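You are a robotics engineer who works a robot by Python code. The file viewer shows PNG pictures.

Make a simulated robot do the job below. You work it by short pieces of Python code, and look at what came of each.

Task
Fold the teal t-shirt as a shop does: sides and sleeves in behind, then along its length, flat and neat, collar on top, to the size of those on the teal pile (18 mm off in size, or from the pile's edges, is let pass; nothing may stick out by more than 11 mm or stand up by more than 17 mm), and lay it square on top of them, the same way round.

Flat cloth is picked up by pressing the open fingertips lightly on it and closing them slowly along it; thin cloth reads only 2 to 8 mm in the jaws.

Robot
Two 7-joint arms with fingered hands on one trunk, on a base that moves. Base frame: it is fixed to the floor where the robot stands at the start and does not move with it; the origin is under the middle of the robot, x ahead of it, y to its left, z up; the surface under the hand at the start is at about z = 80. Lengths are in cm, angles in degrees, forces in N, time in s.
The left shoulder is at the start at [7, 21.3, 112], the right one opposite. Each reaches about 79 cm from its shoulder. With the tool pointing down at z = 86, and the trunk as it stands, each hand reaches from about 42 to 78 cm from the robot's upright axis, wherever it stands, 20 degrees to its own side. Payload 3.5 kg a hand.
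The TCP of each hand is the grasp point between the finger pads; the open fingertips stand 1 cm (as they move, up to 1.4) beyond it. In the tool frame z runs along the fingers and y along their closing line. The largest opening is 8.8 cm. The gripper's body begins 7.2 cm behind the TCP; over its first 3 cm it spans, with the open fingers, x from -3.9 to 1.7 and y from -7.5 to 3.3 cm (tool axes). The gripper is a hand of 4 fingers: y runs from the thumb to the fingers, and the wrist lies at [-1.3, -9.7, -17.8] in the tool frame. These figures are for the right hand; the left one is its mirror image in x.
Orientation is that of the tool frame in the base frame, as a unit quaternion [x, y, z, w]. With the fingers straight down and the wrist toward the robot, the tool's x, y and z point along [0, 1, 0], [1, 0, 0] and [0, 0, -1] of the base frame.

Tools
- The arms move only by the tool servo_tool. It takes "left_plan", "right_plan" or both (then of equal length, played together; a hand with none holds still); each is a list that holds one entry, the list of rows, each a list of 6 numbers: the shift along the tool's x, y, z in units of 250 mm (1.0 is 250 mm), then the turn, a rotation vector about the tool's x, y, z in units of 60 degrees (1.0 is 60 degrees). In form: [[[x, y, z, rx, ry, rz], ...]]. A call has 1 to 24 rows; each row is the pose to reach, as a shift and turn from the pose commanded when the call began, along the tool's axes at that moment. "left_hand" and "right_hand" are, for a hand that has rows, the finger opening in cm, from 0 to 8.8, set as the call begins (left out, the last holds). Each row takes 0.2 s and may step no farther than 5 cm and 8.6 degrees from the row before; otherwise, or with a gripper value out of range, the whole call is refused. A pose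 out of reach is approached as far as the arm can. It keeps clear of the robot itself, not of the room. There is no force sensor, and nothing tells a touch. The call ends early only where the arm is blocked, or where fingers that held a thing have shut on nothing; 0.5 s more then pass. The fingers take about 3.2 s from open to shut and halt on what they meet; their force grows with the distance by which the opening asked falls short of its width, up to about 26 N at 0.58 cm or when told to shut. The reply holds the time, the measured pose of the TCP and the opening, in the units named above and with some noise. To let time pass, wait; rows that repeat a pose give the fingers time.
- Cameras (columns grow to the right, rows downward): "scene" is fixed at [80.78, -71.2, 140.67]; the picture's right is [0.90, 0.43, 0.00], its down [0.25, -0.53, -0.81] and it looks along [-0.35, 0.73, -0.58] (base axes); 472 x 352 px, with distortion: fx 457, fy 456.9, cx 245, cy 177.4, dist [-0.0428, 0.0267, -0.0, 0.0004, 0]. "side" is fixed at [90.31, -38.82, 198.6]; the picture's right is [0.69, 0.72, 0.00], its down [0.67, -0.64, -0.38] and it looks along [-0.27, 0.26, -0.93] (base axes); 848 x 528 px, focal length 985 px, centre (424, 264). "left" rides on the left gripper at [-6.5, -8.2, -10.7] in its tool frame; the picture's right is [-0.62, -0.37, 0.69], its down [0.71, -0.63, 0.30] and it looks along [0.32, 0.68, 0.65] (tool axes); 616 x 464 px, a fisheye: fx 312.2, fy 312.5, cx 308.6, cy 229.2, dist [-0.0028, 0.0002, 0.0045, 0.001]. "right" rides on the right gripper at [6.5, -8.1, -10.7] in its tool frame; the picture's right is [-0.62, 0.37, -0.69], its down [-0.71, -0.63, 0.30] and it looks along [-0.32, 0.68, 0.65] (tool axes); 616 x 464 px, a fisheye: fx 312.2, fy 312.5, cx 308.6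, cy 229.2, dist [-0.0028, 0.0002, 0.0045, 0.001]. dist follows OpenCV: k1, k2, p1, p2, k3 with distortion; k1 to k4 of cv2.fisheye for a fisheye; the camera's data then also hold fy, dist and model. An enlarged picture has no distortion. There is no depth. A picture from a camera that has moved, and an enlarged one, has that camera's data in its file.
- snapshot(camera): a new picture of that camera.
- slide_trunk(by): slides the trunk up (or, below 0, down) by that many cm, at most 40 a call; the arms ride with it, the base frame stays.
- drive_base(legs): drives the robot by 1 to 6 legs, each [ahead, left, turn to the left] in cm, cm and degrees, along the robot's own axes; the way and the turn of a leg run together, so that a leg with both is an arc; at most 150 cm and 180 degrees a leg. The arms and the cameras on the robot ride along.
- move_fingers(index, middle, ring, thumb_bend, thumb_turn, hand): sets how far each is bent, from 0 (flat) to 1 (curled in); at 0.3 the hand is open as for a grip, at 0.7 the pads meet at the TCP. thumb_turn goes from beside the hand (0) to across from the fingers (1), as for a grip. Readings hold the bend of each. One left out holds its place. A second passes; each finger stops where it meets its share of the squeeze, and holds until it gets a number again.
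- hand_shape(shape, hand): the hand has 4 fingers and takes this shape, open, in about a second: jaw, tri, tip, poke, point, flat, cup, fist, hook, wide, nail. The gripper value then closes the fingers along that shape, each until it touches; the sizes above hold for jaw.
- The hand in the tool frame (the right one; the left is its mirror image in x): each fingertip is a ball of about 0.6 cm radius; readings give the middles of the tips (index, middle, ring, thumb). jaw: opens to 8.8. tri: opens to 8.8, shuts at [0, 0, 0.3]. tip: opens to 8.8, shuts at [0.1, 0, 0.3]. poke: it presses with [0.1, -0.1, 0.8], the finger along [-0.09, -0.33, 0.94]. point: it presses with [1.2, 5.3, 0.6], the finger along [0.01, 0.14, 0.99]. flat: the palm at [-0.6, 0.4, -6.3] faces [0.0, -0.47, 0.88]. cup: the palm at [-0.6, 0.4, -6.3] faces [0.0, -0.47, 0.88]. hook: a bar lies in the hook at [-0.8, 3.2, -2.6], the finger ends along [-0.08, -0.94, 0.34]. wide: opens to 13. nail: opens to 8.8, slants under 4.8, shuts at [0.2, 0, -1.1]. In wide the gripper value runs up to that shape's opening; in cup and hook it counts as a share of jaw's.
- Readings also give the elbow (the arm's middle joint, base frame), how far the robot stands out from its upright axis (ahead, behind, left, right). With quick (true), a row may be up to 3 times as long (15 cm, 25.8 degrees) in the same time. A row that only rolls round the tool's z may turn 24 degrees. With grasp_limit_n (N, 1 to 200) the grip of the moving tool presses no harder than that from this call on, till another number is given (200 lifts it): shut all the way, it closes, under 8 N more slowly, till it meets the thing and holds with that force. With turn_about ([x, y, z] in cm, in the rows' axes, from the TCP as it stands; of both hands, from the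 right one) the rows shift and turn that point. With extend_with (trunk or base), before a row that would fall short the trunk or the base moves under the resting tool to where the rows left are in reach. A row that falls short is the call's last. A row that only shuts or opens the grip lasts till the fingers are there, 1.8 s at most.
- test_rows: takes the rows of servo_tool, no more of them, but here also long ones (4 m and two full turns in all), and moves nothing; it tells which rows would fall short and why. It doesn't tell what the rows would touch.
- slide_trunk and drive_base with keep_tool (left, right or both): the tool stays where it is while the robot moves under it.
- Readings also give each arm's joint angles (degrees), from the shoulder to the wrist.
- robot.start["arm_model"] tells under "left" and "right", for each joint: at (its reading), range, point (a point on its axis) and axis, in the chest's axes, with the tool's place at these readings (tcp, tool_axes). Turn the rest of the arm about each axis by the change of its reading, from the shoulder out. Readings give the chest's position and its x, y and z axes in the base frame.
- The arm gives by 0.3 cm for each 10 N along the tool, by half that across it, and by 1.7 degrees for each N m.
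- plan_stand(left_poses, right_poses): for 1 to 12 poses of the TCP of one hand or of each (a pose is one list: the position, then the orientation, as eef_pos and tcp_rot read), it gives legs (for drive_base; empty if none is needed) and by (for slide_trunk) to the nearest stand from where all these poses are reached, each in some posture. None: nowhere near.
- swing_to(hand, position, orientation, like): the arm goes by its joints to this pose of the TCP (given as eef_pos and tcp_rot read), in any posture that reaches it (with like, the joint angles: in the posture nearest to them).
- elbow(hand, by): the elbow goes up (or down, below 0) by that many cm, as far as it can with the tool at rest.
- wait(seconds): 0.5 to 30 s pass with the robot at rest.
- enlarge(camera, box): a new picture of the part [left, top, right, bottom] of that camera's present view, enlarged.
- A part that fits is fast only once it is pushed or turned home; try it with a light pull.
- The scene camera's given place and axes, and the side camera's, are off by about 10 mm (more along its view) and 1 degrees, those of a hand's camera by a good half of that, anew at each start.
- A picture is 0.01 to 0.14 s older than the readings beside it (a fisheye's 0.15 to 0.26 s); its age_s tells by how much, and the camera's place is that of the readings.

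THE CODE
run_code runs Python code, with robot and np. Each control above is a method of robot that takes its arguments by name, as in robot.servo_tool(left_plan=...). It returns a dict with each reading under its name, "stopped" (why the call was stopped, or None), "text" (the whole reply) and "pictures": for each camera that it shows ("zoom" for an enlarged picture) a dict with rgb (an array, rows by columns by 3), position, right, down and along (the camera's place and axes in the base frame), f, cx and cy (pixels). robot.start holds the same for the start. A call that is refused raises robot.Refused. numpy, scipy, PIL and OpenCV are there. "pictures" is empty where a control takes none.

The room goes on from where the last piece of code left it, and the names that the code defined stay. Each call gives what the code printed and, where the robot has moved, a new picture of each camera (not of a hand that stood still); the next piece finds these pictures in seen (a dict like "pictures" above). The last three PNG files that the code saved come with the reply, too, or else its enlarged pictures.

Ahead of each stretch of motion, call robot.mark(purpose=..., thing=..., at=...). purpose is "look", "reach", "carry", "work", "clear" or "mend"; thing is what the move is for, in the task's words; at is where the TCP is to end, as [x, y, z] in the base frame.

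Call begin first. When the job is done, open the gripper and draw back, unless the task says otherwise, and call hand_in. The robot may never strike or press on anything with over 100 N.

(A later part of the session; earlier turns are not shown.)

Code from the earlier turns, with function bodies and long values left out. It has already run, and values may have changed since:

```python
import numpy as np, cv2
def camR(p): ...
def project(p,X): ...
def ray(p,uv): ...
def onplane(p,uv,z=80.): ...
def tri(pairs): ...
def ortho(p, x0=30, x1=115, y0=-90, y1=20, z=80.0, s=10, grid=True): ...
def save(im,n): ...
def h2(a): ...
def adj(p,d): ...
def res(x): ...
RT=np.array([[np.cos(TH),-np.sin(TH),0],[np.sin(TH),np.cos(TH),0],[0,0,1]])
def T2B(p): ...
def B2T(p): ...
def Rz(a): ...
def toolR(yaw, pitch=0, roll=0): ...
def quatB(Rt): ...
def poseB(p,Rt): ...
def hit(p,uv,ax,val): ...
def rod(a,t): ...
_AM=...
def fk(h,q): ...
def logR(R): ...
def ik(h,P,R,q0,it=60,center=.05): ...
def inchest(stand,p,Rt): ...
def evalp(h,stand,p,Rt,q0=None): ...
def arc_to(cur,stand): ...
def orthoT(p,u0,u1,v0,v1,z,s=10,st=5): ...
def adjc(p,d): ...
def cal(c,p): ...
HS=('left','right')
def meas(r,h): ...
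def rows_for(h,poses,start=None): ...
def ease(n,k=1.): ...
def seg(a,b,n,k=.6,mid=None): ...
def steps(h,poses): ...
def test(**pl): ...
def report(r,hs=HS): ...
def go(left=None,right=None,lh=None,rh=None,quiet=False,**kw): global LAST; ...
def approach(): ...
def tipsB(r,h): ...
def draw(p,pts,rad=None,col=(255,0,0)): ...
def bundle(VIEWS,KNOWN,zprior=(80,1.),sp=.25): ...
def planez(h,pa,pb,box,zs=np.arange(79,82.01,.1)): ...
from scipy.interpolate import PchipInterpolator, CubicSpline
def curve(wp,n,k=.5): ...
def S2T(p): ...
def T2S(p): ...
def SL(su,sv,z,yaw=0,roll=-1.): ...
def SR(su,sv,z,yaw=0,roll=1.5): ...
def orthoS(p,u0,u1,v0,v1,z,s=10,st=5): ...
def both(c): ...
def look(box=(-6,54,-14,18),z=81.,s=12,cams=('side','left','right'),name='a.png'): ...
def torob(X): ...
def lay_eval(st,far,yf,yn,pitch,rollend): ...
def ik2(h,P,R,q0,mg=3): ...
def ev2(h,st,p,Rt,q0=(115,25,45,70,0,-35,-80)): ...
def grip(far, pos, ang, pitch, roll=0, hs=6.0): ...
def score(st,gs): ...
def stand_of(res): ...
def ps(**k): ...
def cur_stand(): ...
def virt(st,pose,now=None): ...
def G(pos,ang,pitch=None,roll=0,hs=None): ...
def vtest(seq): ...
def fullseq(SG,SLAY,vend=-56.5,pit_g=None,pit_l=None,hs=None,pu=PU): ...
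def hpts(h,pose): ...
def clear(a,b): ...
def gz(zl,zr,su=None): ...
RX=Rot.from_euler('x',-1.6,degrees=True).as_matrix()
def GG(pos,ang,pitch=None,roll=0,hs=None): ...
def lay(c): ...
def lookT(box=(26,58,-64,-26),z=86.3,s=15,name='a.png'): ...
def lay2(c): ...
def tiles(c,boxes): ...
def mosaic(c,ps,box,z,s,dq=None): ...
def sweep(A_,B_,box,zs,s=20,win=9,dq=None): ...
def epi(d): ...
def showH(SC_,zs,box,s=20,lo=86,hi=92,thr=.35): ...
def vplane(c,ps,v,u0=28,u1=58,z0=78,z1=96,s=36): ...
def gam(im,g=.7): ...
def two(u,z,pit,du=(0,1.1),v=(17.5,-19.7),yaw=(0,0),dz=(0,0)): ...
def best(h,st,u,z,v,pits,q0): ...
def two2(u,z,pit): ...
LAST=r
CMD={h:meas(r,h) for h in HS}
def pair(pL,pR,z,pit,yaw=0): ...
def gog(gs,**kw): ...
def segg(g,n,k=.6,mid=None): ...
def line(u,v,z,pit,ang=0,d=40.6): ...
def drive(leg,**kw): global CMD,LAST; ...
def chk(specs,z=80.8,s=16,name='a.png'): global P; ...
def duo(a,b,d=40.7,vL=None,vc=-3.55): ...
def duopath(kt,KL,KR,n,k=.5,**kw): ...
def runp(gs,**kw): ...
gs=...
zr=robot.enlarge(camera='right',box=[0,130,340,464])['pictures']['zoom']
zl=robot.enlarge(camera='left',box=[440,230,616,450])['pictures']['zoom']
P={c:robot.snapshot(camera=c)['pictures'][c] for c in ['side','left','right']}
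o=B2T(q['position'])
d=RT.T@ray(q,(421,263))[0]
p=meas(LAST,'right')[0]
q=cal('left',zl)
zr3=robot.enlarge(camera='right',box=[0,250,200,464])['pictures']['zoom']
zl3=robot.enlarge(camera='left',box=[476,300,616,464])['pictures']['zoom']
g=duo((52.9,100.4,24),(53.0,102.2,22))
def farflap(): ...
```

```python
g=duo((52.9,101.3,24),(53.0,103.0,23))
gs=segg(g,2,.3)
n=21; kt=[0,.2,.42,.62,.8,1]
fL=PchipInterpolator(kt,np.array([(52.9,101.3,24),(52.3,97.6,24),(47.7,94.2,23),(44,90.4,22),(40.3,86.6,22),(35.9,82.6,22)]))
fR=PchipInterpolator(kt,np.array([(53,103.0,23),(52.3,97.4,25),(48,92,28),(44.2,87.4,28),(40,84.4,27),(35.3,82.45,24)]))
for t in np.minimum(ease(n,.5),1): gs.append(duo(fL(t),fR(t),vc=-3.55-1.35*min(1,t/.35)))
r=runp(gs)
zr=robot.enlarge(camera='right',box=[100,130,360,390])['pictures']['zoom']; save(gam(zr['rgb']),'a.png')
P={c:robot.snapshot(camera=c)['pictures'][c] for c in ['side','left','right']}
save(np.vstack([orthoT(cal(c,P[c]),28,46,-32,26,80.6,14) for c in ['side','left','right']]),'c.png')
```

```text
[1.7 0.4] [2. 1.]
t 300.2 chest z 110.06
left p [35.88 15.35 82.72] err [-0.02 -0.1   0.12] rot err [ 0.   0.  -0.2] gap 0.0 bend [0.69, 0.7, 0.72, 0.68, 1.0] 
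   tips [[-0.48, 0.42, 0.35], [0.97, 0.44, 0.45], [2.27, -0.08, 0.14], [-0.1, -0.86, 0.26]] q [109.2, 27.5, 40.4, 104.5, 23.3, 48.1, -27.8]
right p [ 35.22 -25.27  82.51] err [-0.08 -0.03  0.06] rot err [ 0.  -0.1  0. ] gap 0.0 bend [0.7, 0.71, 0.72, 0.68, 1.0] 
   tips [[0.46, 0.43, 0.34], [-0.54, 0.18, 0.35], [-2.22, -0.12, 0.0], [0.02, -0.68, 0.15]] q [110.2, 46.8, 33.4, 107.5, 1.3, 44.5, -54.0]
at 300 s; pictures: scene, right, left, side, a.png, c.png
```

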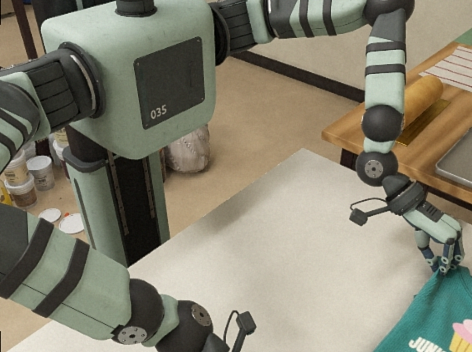

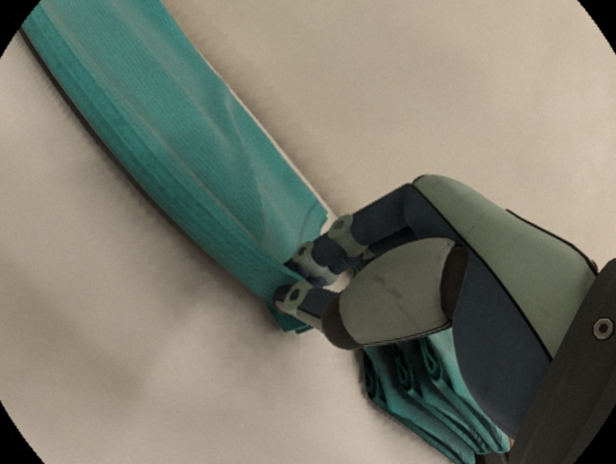

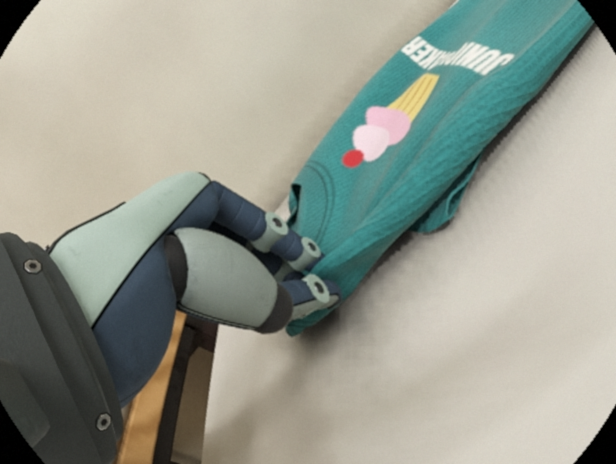

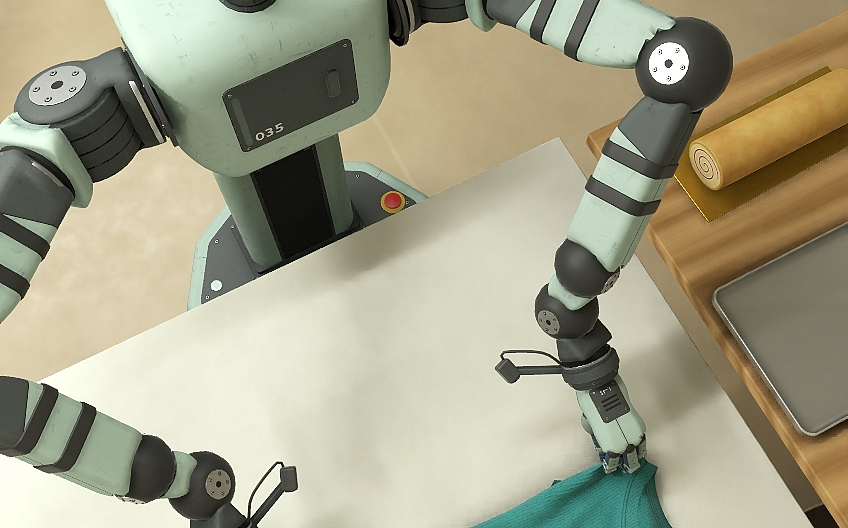

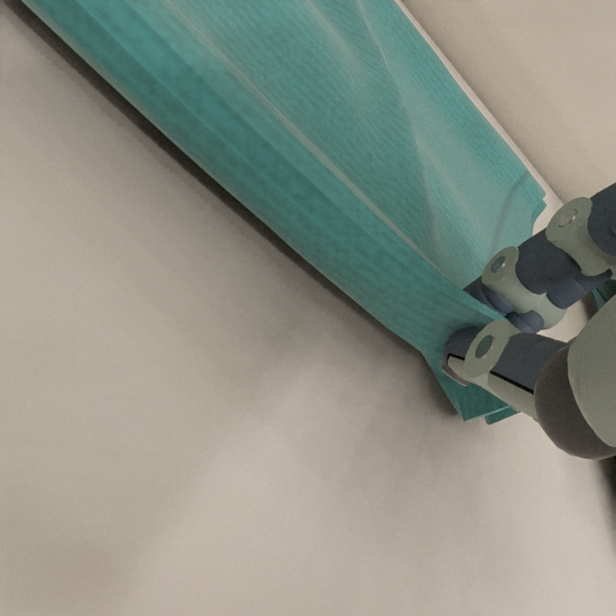

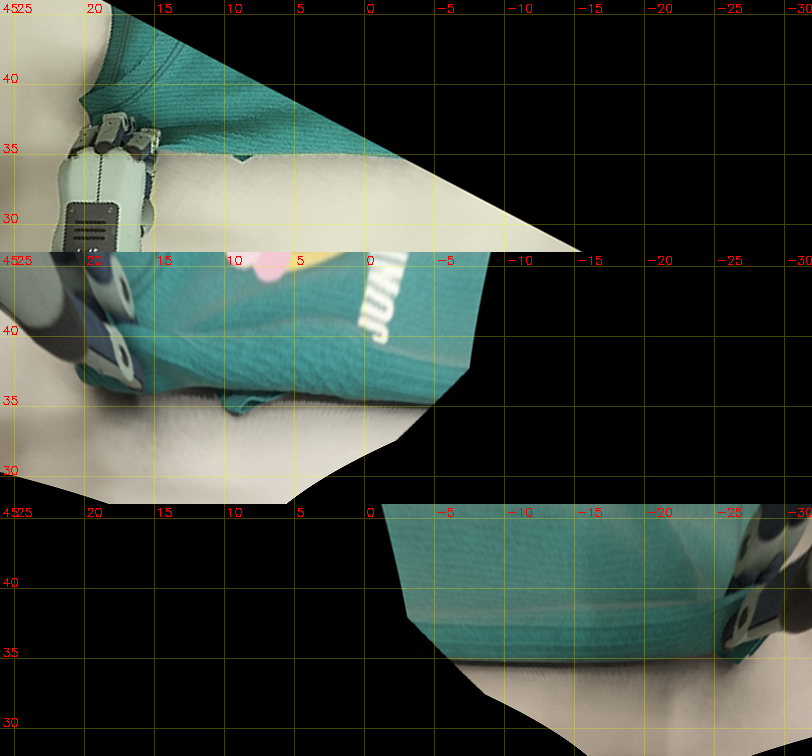

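```python
robot.mark(purpose='clear',thing='teal t-shirt',at=[float(x) for x in T2B([38,-22,99])])
g=duo((35.1,83.2,20),(34.5,83.1,22),vc=-4.9)
r=gog(segg(g,4),lh=3.2,rh=3.2,quiet=True)
g={'left':(np.array([38,15.5,99.]),toolR(0,4,0)),'right':(np.array([39,-22,99.]),toolR(0,2,0))}
gs=segg(g,11,mid={h:CMD[h][0]+[-1,0,11] for h in HS})
r=gog(gs[:3],quiet=True)
r=gog(gs[3:],lh=4.6,rh=4.6)
P={c:robot.snapshot(camera=c)['pictures'][c] for c in ['side','left','right']}
save(np.vstack([orthoT(cal(c,P[c]),28,58,-36,26,81.5,13) for c in ['side','left','right']]),'a.png')
```

```text
t 304.9 chest z 110.15
left p [37.94 15.41 99.12] err [-0.06 -0.09  0.12] rot err [-0.  -0.4 -0.2] gap 4.49 bend [0.49, 0.49, 0.49, 0.5, 1.0] 
   tips [[-0.41, 2.88, 0.27], [0.85, 2.89, 0.31], [2.28, 2.85, 0.09], [0.03, -2.83, 0.21]] q [128.5, 24.2, 52.0, 88.6, 50.4, 1.8, -25.7]
right p [ 38.92 -21.94  99.12] err [-0.08  0.06  0.12] rot err [ 0.2  0.1 -0.1] gap 4.51 bend [0.49, 0.49, 0.5, 0.51, 1.0] 
   tips [[0.55, 2.8, 0.25], [-0.86, 2.94, 0.34], [-2.3, 2.94, 0.01], [-0.02, -3.05, 0.15]] q [129.6, 30.1, 47.3, 84.4, 47.8, -4.1, -33.9]
at 305 s; pictures: scene, right, left, side, a.png
```

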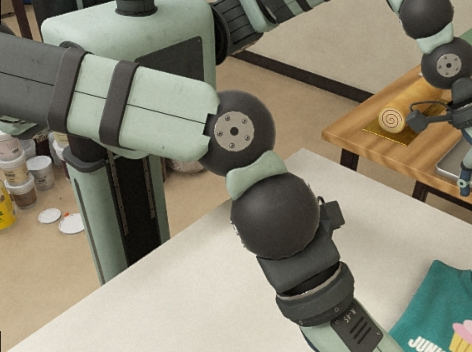

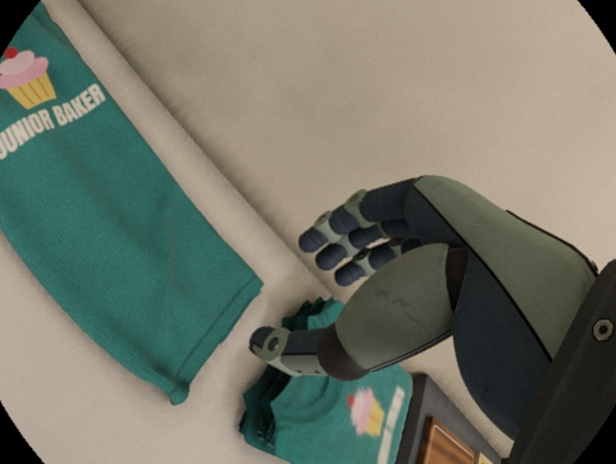

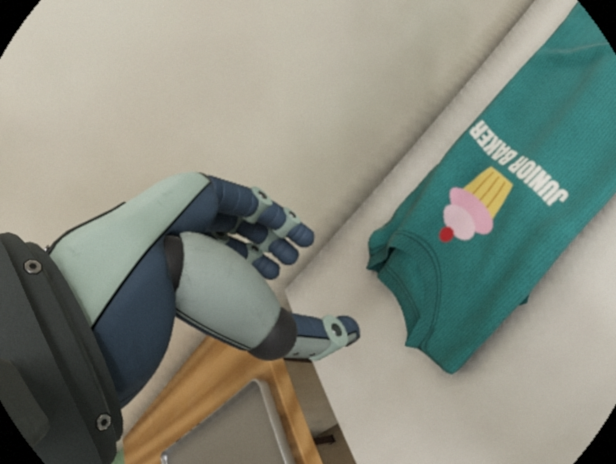

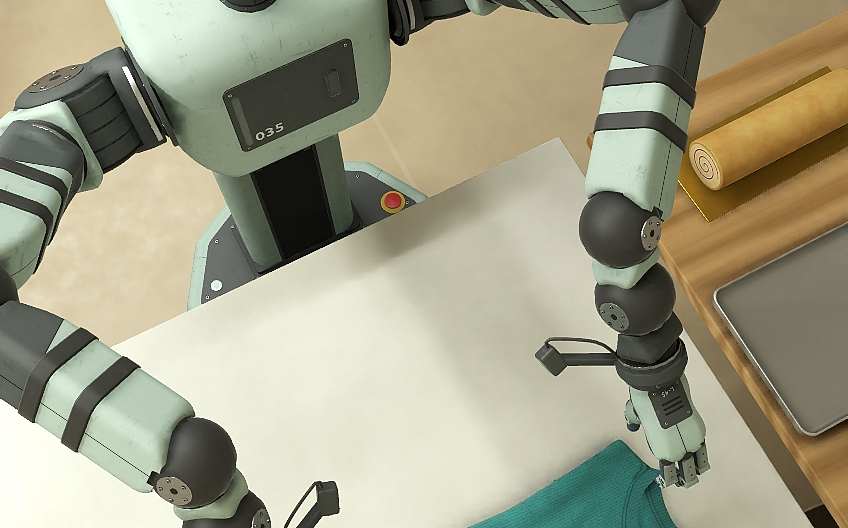

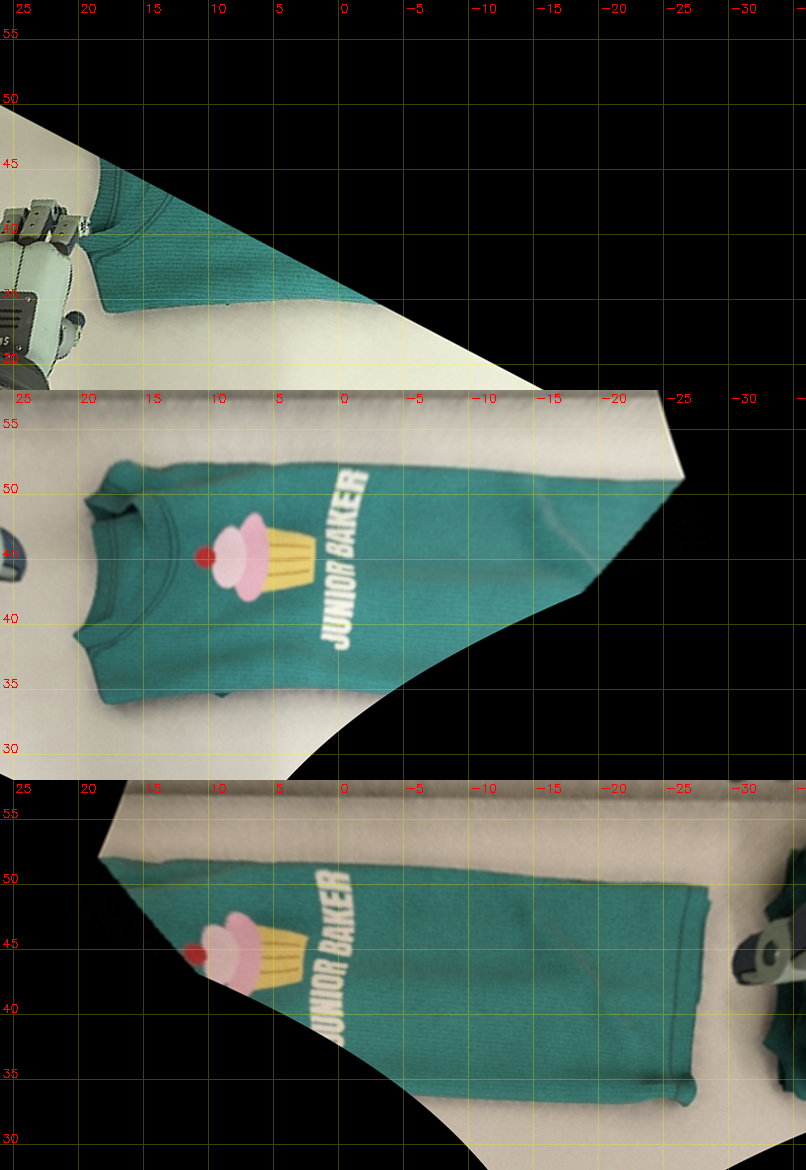

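```python
zl=robot.enlarge(camera='left',box=[350,200,540,390])['pictures']['zoom']; save(gam(zl['rgb']),'a.png')
zr=robot.enlarge(camera='right',box=[0,0,130,130])['pictures']['zoom']; save(gam(zr['rgb']),'b.png')
zr2=robot.enlarge(camera='right',box=[130,250,300,420])['pictures']['zoom']; save(gam(zr2['rgb']),'c.png')
```

```text
at 305 s; pictures: a.png, b.png, c.png
```

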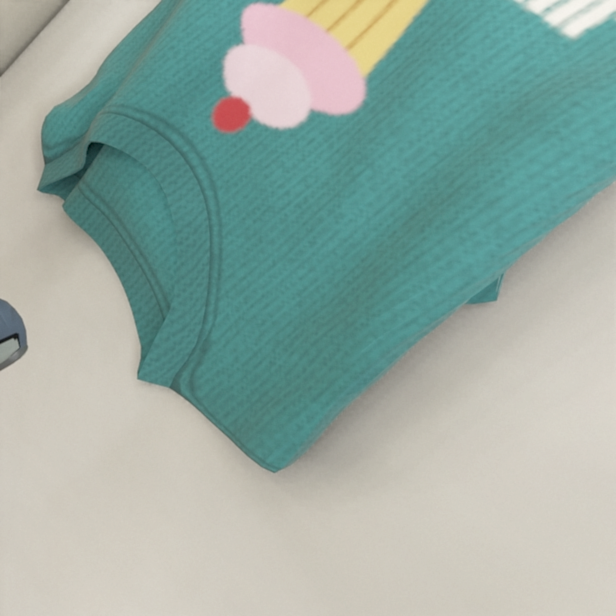

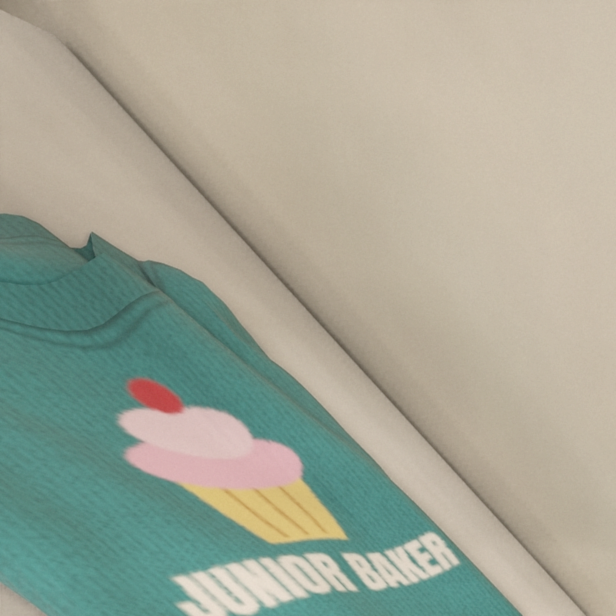

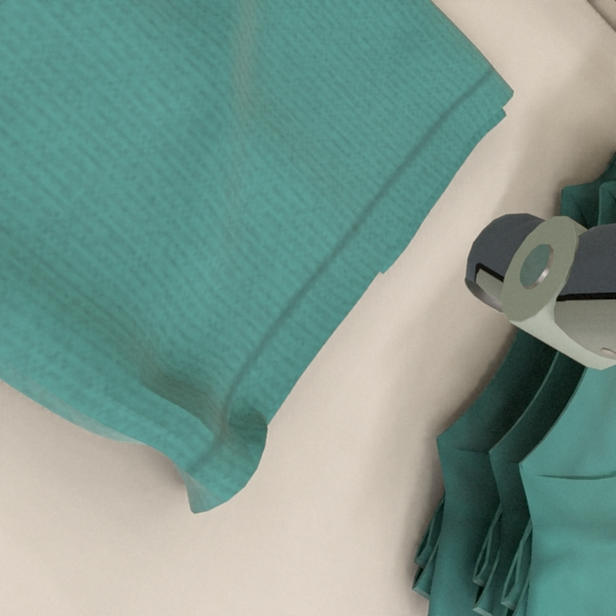

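```python
def SH(v,z,pit=14,roll=0,hs=7.8,u=43.3,yl=0,yr=0,dv=0):
    return {'left':(np.array([u-hs,v+dv,z],float),toolR(-90+yl,pit,roll)@RX),'right':(np.array([u+hs,v-dv,z],float),toolR(90+yr,pit,roll)@RX)}
def marg(st,g):
    return [ev2('left',st,*g['left'],q0=(115,10,45,100,40,20,60))[1],ev2('right',st,*g['right'],q0=(110,10,40,70,0,-25,-80))[1]]
print(np.round(_AM['left']['rg']),np.round(_AM['right']['rg']))
pts=[(15,81.5),(8,92),(-5,101),(-15,103),(-25,105),(-35,107),(-45,110),(-55,112),(-64,112),(-59,107),(-48,98),(-37,89)]
for st in [(-14,-3,15,110),(-13,-5,8,110),(-10,-6,5,110),(-10,-15,-3,110),(-9.6,-25.3,-15,110),(-9.6,-25.5,-22,110),(-9.6,-25.5,-22,118)]:
    print(st,[tuple(int(round(x)) for x in marg(st,SH(v,z))) for v,z in pts])
```

```text
[[ -66.  170.]
 [ -23.  147.]
 [-147.  147.]
 [   2.  144.]
 [ -84.   84.]
 [-115.  115.]
 [-172.  172.]] [[ -66.  170.]
 [ -23.  147.]
 [-147.  147.]
 [   2.  144.]
 [ -84.   84.]
 [-115.  115.]
 [-172.  172.]]
(-14, -3, 15, 110) [(37, 21), (40, 37), (26, 43), (8, 36), (-4, 30), (-11, 27), (-18, -3), (-27, -7), (-35, -11), (-30, -8), (-21, -2), (-12, 30)]
(-13, -5, 8, 110) [(41, -1), (41, 22), (40, 41), (23, 41), (3, 37), (-6, 28), (-13, -2), (-21, -6), (-29, -11), (-25, -7), (-15, -2), (-7, 31)]
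(-10, -6, 5, 110) [(40, -1), (32, 21), (40, 41), (32, 41), (13, 33), (-4, 36), (-11, 0), (-19, -5), (-26, -9), (-22, -6), (-13, 9), (-5, 42)]
(-10, -15, -3, 110) [(37, -9), (26, -4), (28, 11), (34, 28), (40, 38), (21, 41), (-2, 19), (-8, -3), (-15, -6), (-11, -3), (-3, 28), (18, 44)]
(-9.6, -25.3, -15, 110) [(27, -22), (19, -16), (9, -8), (20, -3), (24, 0), (35, 16), (36, 0), (14, -2), (-3, -5), (6, -2), (33, 23), (30, 22)]
(-9.6, -25.5, -22, 110) [(21, -25), (15, -19), (-4, -11), (13, -6), (18, -3), (29, -1), (34, -2), (24, -4), (0, -6), (18, -4), (42, -1), (23, 0)]
(-9.6, -25.5, -22, 118) [(28, -26), (23, -20), (18, -11), (11, -6), (12, -2), (22, 0), (38, -1), (28, -3), (6, -5), (21, -3), (40, -1), (27, -1)]
at 305 s; pictures: none, as the robot has not moved
```

```python
import time
t0=time.time()
for st,pp in [((-13,-4.5,13,110),[(15,81.5),(-5,101),(-15,103),(-25,105),(-32,106)]),((-9.6,-25.3,-12,110),[(-15,103),(-25,105),(-35,107),(-50,111),(-64,112),(-59,107),(-37,89)])]:
    print(st)
    for v,z in pp:
        print('  ',(v,z),[((pt,rl),tuple(int(round(x)) for x in marg(st,SH(v,z,pt,rl)))) for pt,rl in ((10,0),(25,0),(25,-20),(35,-20),(35,-35),(25,15))])
print(time.time()-t0)
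```

```text
(-13, -4.5, 13, 110)
   (15, 81.5) [((10, 0), (39, 0)), ((25, 0), (38, 23)), ((25, -20), (41, 0)), ((35, -20), (37, 9)), ((35, -35), (35, -2)), ((25, 15), (38, 31))]
   (-5, 101) [((10, 0), (31, 46)), ((25, 0), (37, 45)), ((25, -20), (41, 40)), ((35, -20), (34, 39)), ((35, -35), (34, 32)), ((25, 15), (26, 48))]
   (-15, 103) [((10, 0), (14, 38)), ((25, 0), (19, 38)), ((25, -20), (31, 32)), ((35, -20), (32, 33)), ((35, -35), (35, 30)), ((25, 15), (7, 44))]
   (-25, 105) [((10, 0), (-3, 34)), ((25, 0), (-1, 29)), ((25, -20), (13, 23)), ((35, -20), (14, 25)), ((35, -35), (20, 20)), ((25, 15), (-5, 35))]
   (-32, 106) [((10, 0), (-7, 32)), ((25, 0), (-6, 23)), ((25, -20), (-2, 24)), ((35, -20), (-1, 22)), ((35, -35), (6, 25)), ((25, 15), (-9, 32))]
(-9.6, -25.3, -12, 110)
   (-15, 103) [((10, 0), (25, -3)), ((25, 0), (14, 0)), ((25, -20), (12, -4)), ((35, -20), (5, -3)), ((35, -35), (5, -6)), ((25, 15), (16, 14))]
   (-25, 105) [((10, 0), (29, 0)), ((25, 0), (18, 19)), ((25, -20), (12, 0)), ((35, -20), (5, 10)), ((35, -35), (3, -1)), ((25, 15), (25, 29))]
   (-35, 107) [((10, 0), (37, 16)), ((25, 0), (31, 31)), ((25, -20), (20, 16)), ((35, -20), (14, 24)), ((35, -35), (10, 13)), ((25, 15), (29, 38))]
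   (-50, 111) [((10, 0), (21, -1)), ((25, 0), (23, 31)), ((25, -20), (37, 27)), ((35, -20), (36, 31)), ((35, -35), (32, 24)), ((25, 15), (8, 31))]
   (-64, 112) [((10, 0), (-4, -5)), ((25, 0), (-4, -2)), ((25, -20), (8, -1)), ((35, -20), (7, 25)), ((35, -35), (15, 29)), ((25, 15), (-7, -2))]
   (-59, 107) [((10, 0), (-1, -2)), ((25, 0), (4, 20)), ((25, -20), (20, 28)), ((35, -20), (19, 36)), ((35, -35), (25, 26)), ((25, 15), (-4, 8))]
   (-37, 89) [((10, 0), (35, 25)), ((25, 0), (26, 32)), ((25, -20), (22, 23)), ((35, -20), (18, 27)), ((35, -35), (-3, 20)), ((25, 15), (35, 37))]
1.4893877506256104
at 305 s; pictures: none, as the robot has not moved
```

```python
def SH(v,z,pit=14,rl=0,rr=None,hs=7.8,u=43.3,dv=0,yaw=0):
    rr=rl if rr is None else rr
    return {'left':(np.array([u-hs,v+dv,z],float),toolR(-90+yaw,pit,rl)@RX),'right':(np.array([u+hs,v-dv,z],float),toolR(90+yaw,pit,rr)@RX)}
stA=(-12,-4.2,14,110.1); stB=(-9.6,-25.3,-12,110.1)
hov=SH(14.9,90,12,hs=7.35,u=43.15,dv=.35)
gv={h:virt(stA,hov[h]) for h in HS}
gs=segg(gv,18,mid={'left':[30,14,98],'right':[43,-12,98]})
print([round(clear(g['left'],g['right']),1) for g in gs])
print(np.round(steps('left',[g['left'] for g in gs]),1),np.round(steps('right',[g['right'] for g in gs]),1))
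test(left=[g['left'] for g in gs],right=[g['right'] for g in gs])
seq=[(stA,SH(14.9,90,12,hs=7.35,u=43.15,dv=.35)),(stA,SH(14.9,81.4,12,hs=7.35,u=43.15,dv=.35)),(stA,SH(6,91,15)),(stA,SH(-6,101,20,-5,5)),(stA,SH(-20,104,25,-15,10)),((-10.8,-15,1,110.1),SH(-20,104,25,-15,10)),(stB,SH(-20,104,25,-15,10)),(stB,SH(-35,107,25,-10,0)),(stB,SH(-50,111,28,-20,-15)),(stB,SH(-64,112,35,-30,-28)),(stB,SH(-59,107,28,-20,-15)),(stB,SH(-48,98,20,-8,-3)),(stB,SH(-37,89,14,5,5))]
vtest([(stA,hov)]*1+seq)
print([round(clear(g['left'],g['right']),1) for _,g in seq])
print(arc_to(LAST['robot x, y, heading'],stA[:3]))
```

```text
[17.9, 18.1, 18.5, 19.0, 19.6, 20.2, 20.3, 18.5, 16.7, 15.0, 13.3, 11.7, 10.2, 9.0, 7.6, 6.4, 5.6, 5.0]
[1.3 7.7] [2.1 5.7]
every row is in reach
left fingertips at the last pose, as now bent (base frame): [[76.6, -17.0, 89.8], [77.8, -17.7, 90.1], [78.9, -18.3, 90.7], [79.9, -12.2, 89.8]]
right fingertips at the last pose, as now bent (base frame): [[91.8, -20.0, 89.8], [93.1, -20.6, 90.1], [94.2, -21.3, 90.7], [89.3, -25.3, 89.9]]
['every row is in reach']
[5.0, 5.0, 4.5, 4.1, 4.6, 4.6, 4.6, 3.5, 3.0, 2.5, 3.0, 3.9, 4.7]
([11.82, -5.35, 13.75], array([ 37.90076351, -14.60777681]))
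at 305 s; pictures: scene, side
```

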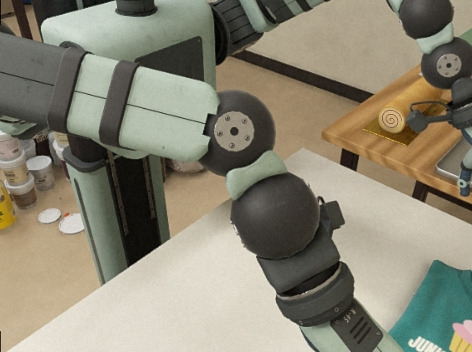

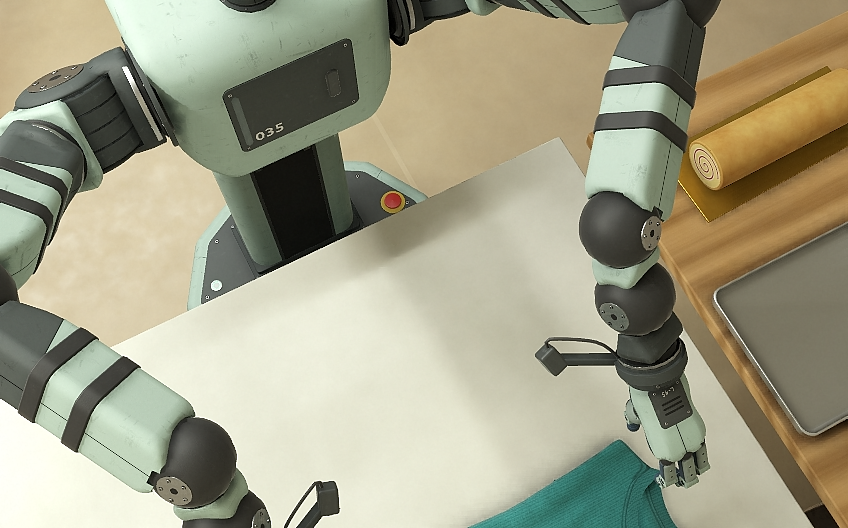

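```python
robot.mark(purpose='reach',thing='teal t-shirt shoulders',at=[float(x) for x in T2B([50.5,14.6,81.5])])
r=gog(gs,quiet=True)
leg,_=arc_to(LAST['robot x, y, heading'],stA[:3])
r=drive(leg)
g=SH(14.9,85.5,12,hs=7.35,u=43.15,dv=.35)
r=runp(segg(g,5))
chk((('side',(30,57,2,26)),('left',(30,57,2,26)),('right',(30,57,2,26))),z=81.7,s=18)
```

```text
None t 310.9 [-11.62  -3.9   14.05 110.17] {'left': (array([36.1, 15.4, 90.1]), 4.49), 'right': (array([50.8, 14.8, 90.2]), 4.51)}
[1.2 0.1] [1.2 0.1]
t 313.1 chest z 110.17
left p [35.83 15.1  85.5 ] err [ 0.03 -0.15  0.  ] rot err [ 0.1 -0.3 -0.2] gap 4.49 bend [0.49, 0.49, 0.49, 0.5, 1.0] 
   tips [[-0.41, 2.88, 0.27], [0.85, 2.89, 0.31], [2.28, 2.85, 0.09], [0.03, -2.83, 0.21]] q [115.2, 27.9, 41.6, 93.8, 10.1, -31.7, -116.2]
right p [50.55 14.46 85.49] err [ 0.05 -0.09 -0.01] rot err [ 0.2 -0.  -0.1] gap 4.51 bend [0.49, 0.49, 0.5, 0.51, 1.0] 
   tips [[0.55, 2.8, 0.25], [-0.86, 2.94, 0.34], [-2.3, 2.94, 0.01], [-0.02, -3.05, 0.15]] q [103.1, 0.6, 41.1, 52.2, 7.0, -30.3, -83.2]
at 313 s; pictures: scene, right, left, side, a.png
```

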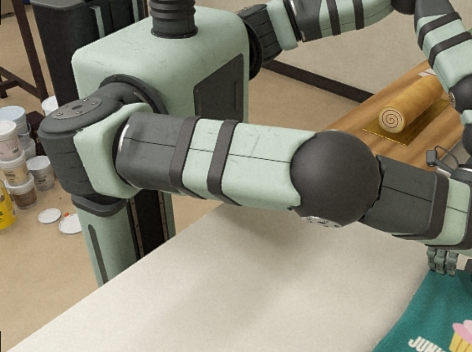

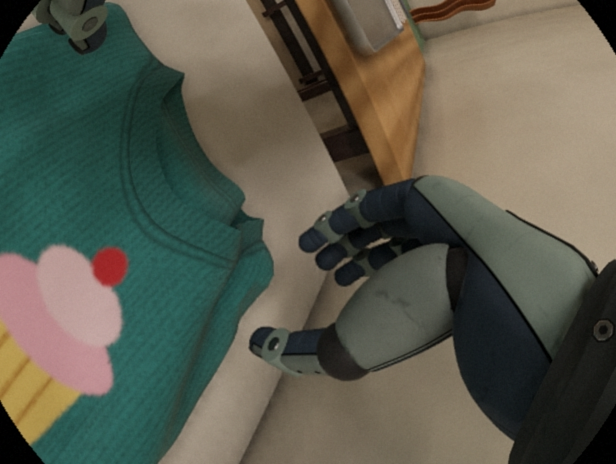

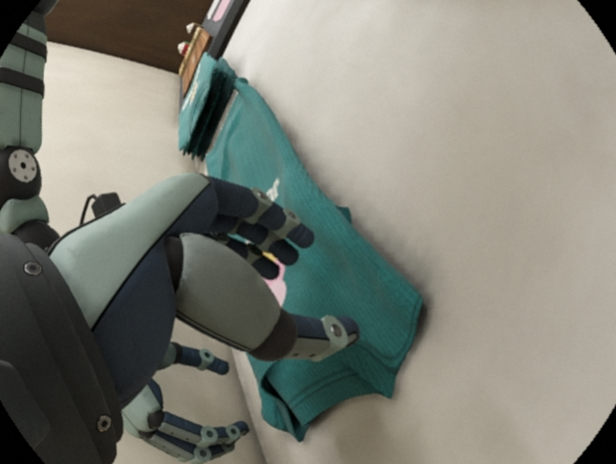

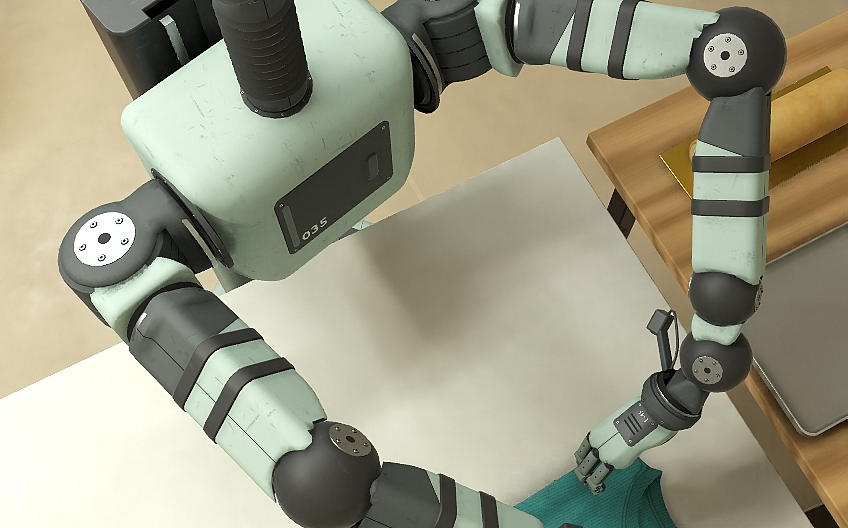

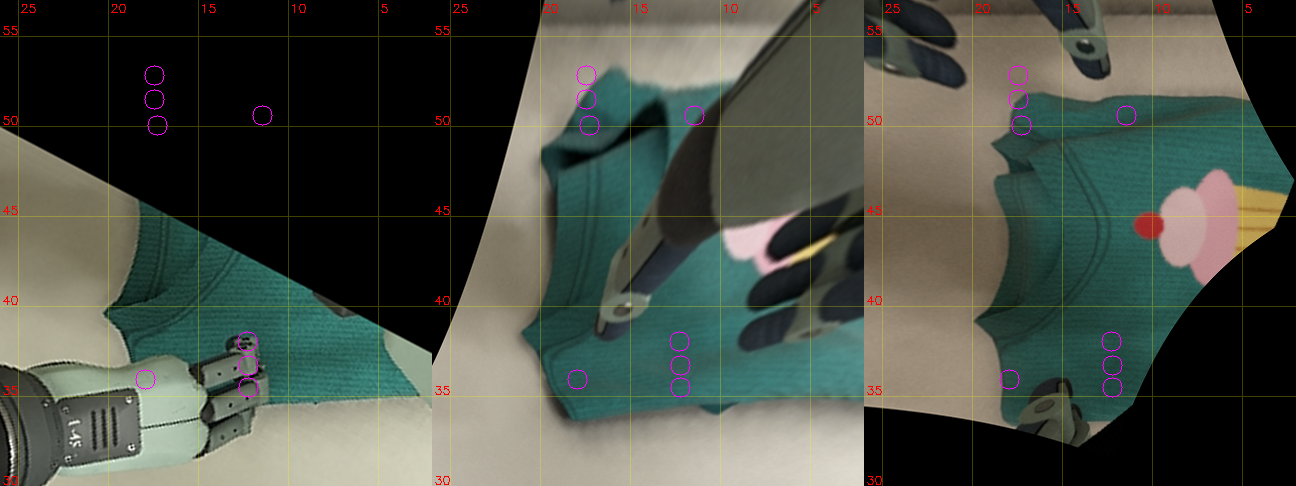

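```python
g=SH(14.55,81.42,10,hs=7.15,u=42.95,dv=.3)
r=runp(segg(g,5))
r=gog([g]*4,lh=2.5,rh=2.5,quiet=True)
r=gog([g]*6,lh=0,rh=0)
```

```text
[1.1 0.5] [1.1 0.5]
t 314.6 chest z 110.18
left p [35.75 14.72 81.51] err [-0.05 -0.13  0.09] rot err [-0.  -0.4 -0.2] gap 4.49 bend [0.49, 0.49, 0.49, 0.5, 1.0] 
   tips [[-0.41, 2.88, 0.27], [0.85, 2.89, 0.31], [2.28, 2.85, 0.09], [0.03, -2.83, 0.21]] q [109.5, 25.4, 40.5, 89.9, 7.9, -31.2, -116.8]
right p [50.08 14.16 81.67] err [-0.02 -0.09  0.25] rot err [-0.1 -0.1 -0.1] gap 4.49 bend [0.49, 0.49, 0.5, 0.5, 1.0] 
   tips [[0.55, 2.8, 0.25], [-0.86, 2.94, 0.34], [-2.3, 2.94, 0.01], [-0.06, -2.84, 0.24]] q [97.9, -0.4, 39.9, 48.3, 5.2, -31.0, -83.6]
t 319.1 chest z 110.15
left p [35.78 14.73 81.58] err [-0.02 -0.12  0.16] rot err [ 0.3  0.1 -0.1] gap 0.46 bend [0.69, 0.69, 0.71, 0.67, 1.0] 
   tips [[-0.52, 0.75, 0.26], [0.89, 0.75, 0.31], [2.28, 0.26, 0.17], [-0.14, -0.67, 0.11]] q [109.5, 25.0, 40.5, 89.4, 8.1, -31.8, -116.6]
right p [50.   14.24 81.73] err [-0.1  -0.01  0.31] rot err [-0.  -0.1  0. ] gap 0.11 bend [0.68, 0.7, 0.72, 0.66, 1.0] 
   tips [[0.39, 0.7, 0.37], [-1.18, 0.59, 0.28], [-2.2, -0.04, -0.02], [-0.01, -1.06, 0.19]] q [97.8, -0.4, 40.0, 48.2, 5.1, -31.1, -83.5]
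at 319 s; pictures: scene, right, left, side
```

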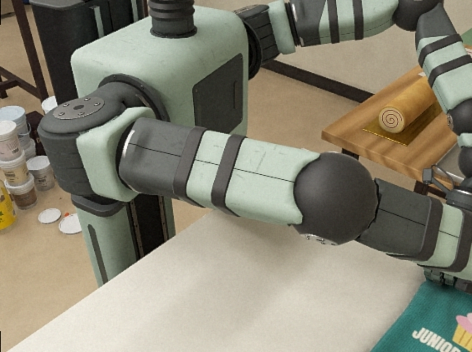

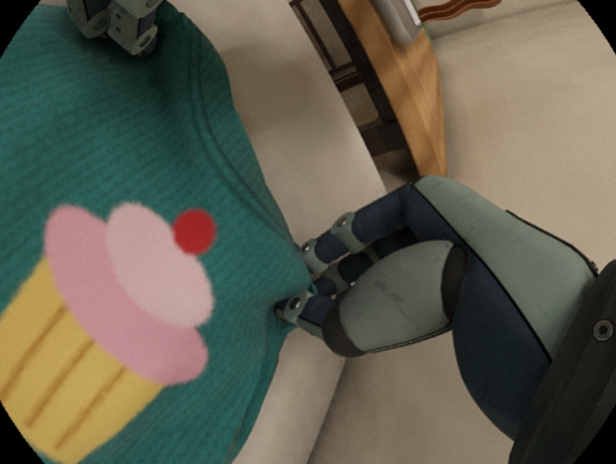

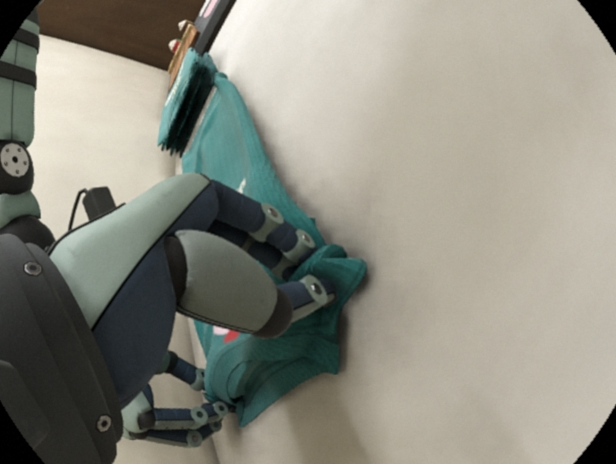

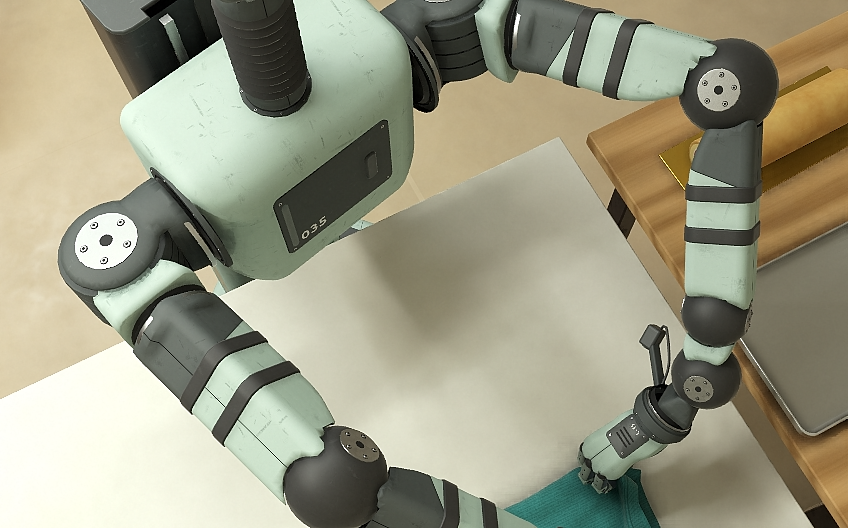

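```python
def shpath(K,n,k=.5):
    K=np.array(K,float)  # v,z,pit,rl,rr,hs,u,dv
    s=np.r_[0,np.cumsum(np.linalg.norm(np.diff(K[:,:2],axis=0),axis=1))]; f=PchipInterpolator(s/s[-1],K)
    return [SH(*f(t)) for t in np.minimum(ease(n,k),1)]
K=[(14.55,81.42,10,0,0,7.15,42.95,.3),(13,85,11,0,0,7.35,43.1,.3),(7,91.5,14,-1,1,7.65,43.3,.15),(0,97,17,-3,3,7.7,43.4,0)]
robot.mark(purpose='carry',thing='teal t-shirt',at=[float(x) for x in T2B([51.1,-62,111])])
r=runp(shpath(K,13))
```

```text
[2.2 0.8] [2.1 0.8]
t 323.2 chest z 110.19
left p [35.75 -0.16 96.88] err [ 0.05 -0.16 -0.12] rot err [ 0.2 -0.   0.1] gap 0.42 bend [0.68, 0.7, 0.71, 0.67, 1.0] 
   tips [[-0.52, 0.75, 0.26], [0.99, 0.7, 0.24], [2.35, 0.21, 0.1], [-0.14, -0.67, 0.11]] q [123.5, 16.6, 58.3, 99.0, 15.0, -22.9, -97.2]
right p [51.07 -0.1  96.94] err [-0.03 -0.1  -0.06] rot err [-0.1  0.2  0.2] gap 0.06 bend [0.68, 0.7, 0.72, 0.66, 1.0] 
   tips [[0.46, 0.75, 0.4], [-1.18, 0.59, 0.28], [-2.34, -0.1, 0.05], [-0.08, -0.92, 0.24]] q [126.2, 25.8, 36.5, 80.9, 6.0, -30.2, -90.8]
at 323 s; pictures: scene, right, left, side
```

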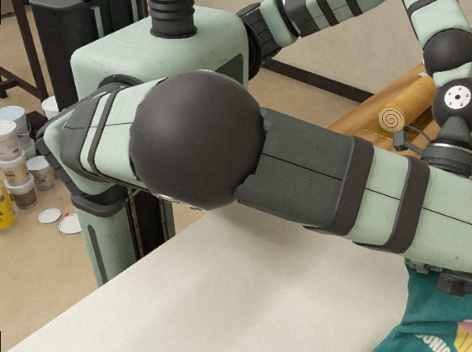

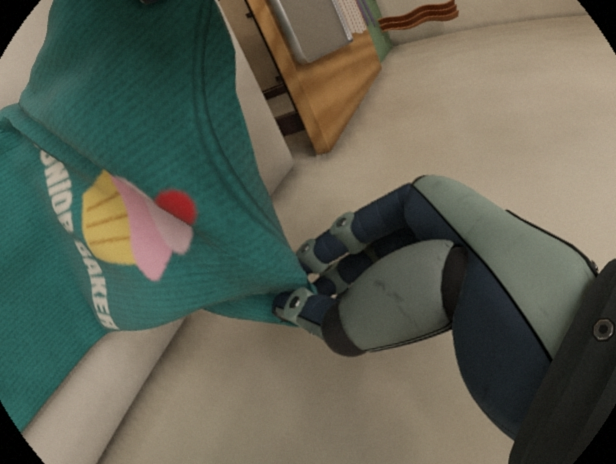

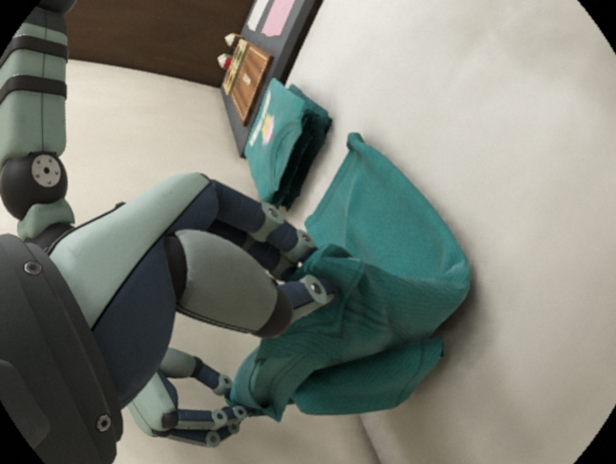

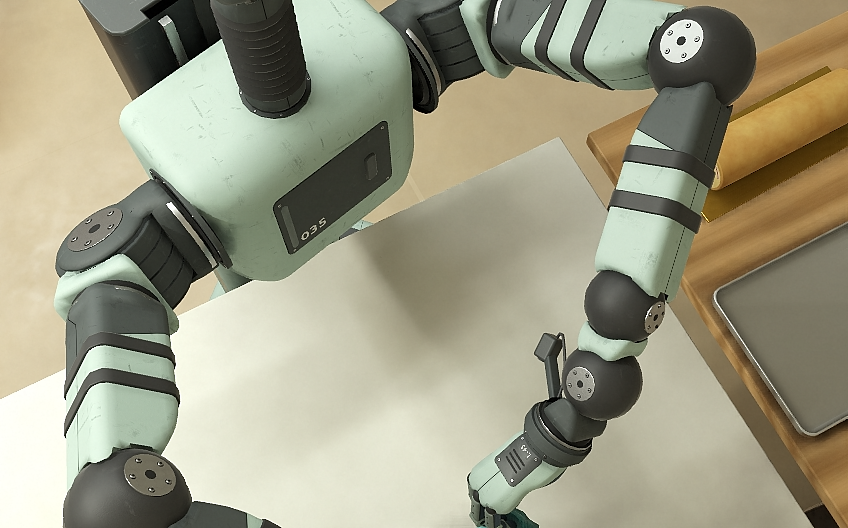

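```python
zl=robot.enlarge(camera='left',box=[210,220,480,450])['pictures']['zoom']; save(gam(zl['rgb'],.6),'a.png')
zr=robot.enlarge(camera='right',box=[80,180,360,400])['pictures']['zoom']; save(gam(zr['rgb'],.6),'b.png')
q=cal('left',seen['left']); print(B2T(q['position']).round(1))
for a in ((443,345),(400,405),(300,412),(470,285)):
    print(a,[B2T(onplane(q,a,z)[0]).round(1) for z in (81,84,87,90,93)])
```

```text
[ 26.4   9.1 104.8]
(443, 345) [array([42.2,  1.3, 81. ]), array([40.2,  2.3, 84. ]), array([38.2,  3.3, 87. ]), array([36.2,  4.3, 90. ]), array([34.2,  5.3, 93. ])]
(400, 405) [array([50.6,  3.3, 81. ]), array([47.5,  4. , 84. ]), array([44.5,  4.8, 87. ]), array([41.4,  5.5, 90. ]), array([38.4,  6.2, 93. ])]
(300, 412) [array([71.8, -5. , 81. ]), array([66.1, -3.2, 84. ]), array([60.4, -1.5, 87. ]), array([54.6,  0.3, 90. ]), array([48.9,  2.1, 93. ])]
(470, 285) [array([36.5, -0.8, 81. ]), array([35.3,  0.4, 84. ]), array([34. ,  1.7, 87. ]), array([32.7,  2.9, 90. ]), array([31.4,  4.2, 93. ])]
at 324 s; pictures: a.png, b.png
```

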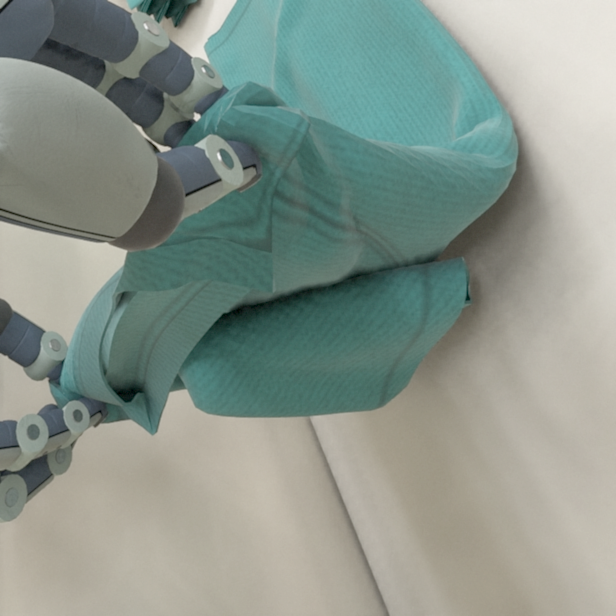

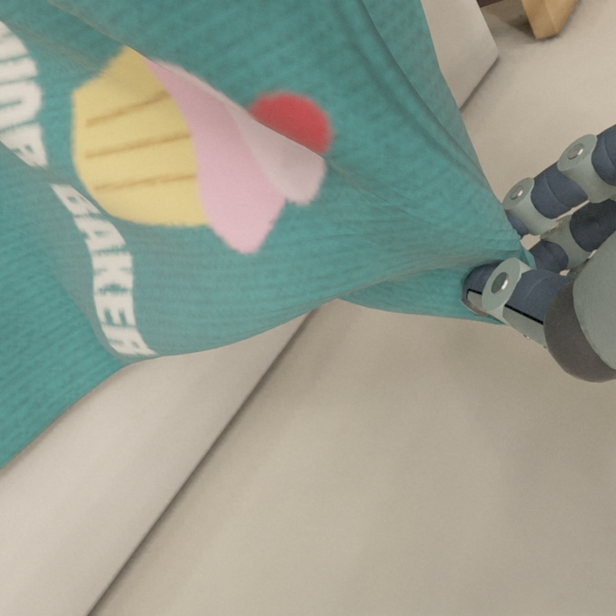

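```python
K=[(0,97,17,-3,3,7.7,43.4,0),(-8,101,21,-7,6,7.7,43.4,0),(-21,103.5,25,-15,10,7.7,43.4,0)]
r=runp(shpath(K,12),quiet=True)
leg,_=arc_to(LAST['robot x, y, heading'],stB[:3]); print(leg)
# clearance of the base path to the table legs
x,y,hd=LAST['robot x, y, heading']; th=np.radians(leg[2]); o=[]
for t in np.linspace(.01,1,8):
    a=th*t; V=np.array([[np.sin(a),-(1-np.cos(a))],[1-np.cos(a),np.sin(a)]])/th; p=B2T(np.r_[np.array([x,y])+Rz(hd)[:2,:2]@(V@leg[:2]),0])[:2]; o.append(p.round(1).tolist())
print(o)
```

```text
[2.3 1.5] [2.3 1.2]
[2.09, -21.2, -26.05]
[[-12.0, -4.5], [-11.1, -7.4], [-10.3, -10.3], [-9.8, -13.3], [-9.5, -16.3], [-9.3, -19.3], [-9.4, -22.3], [-9.6, -25.3]]
at 327 s; pictures: scene, right, left, side
```

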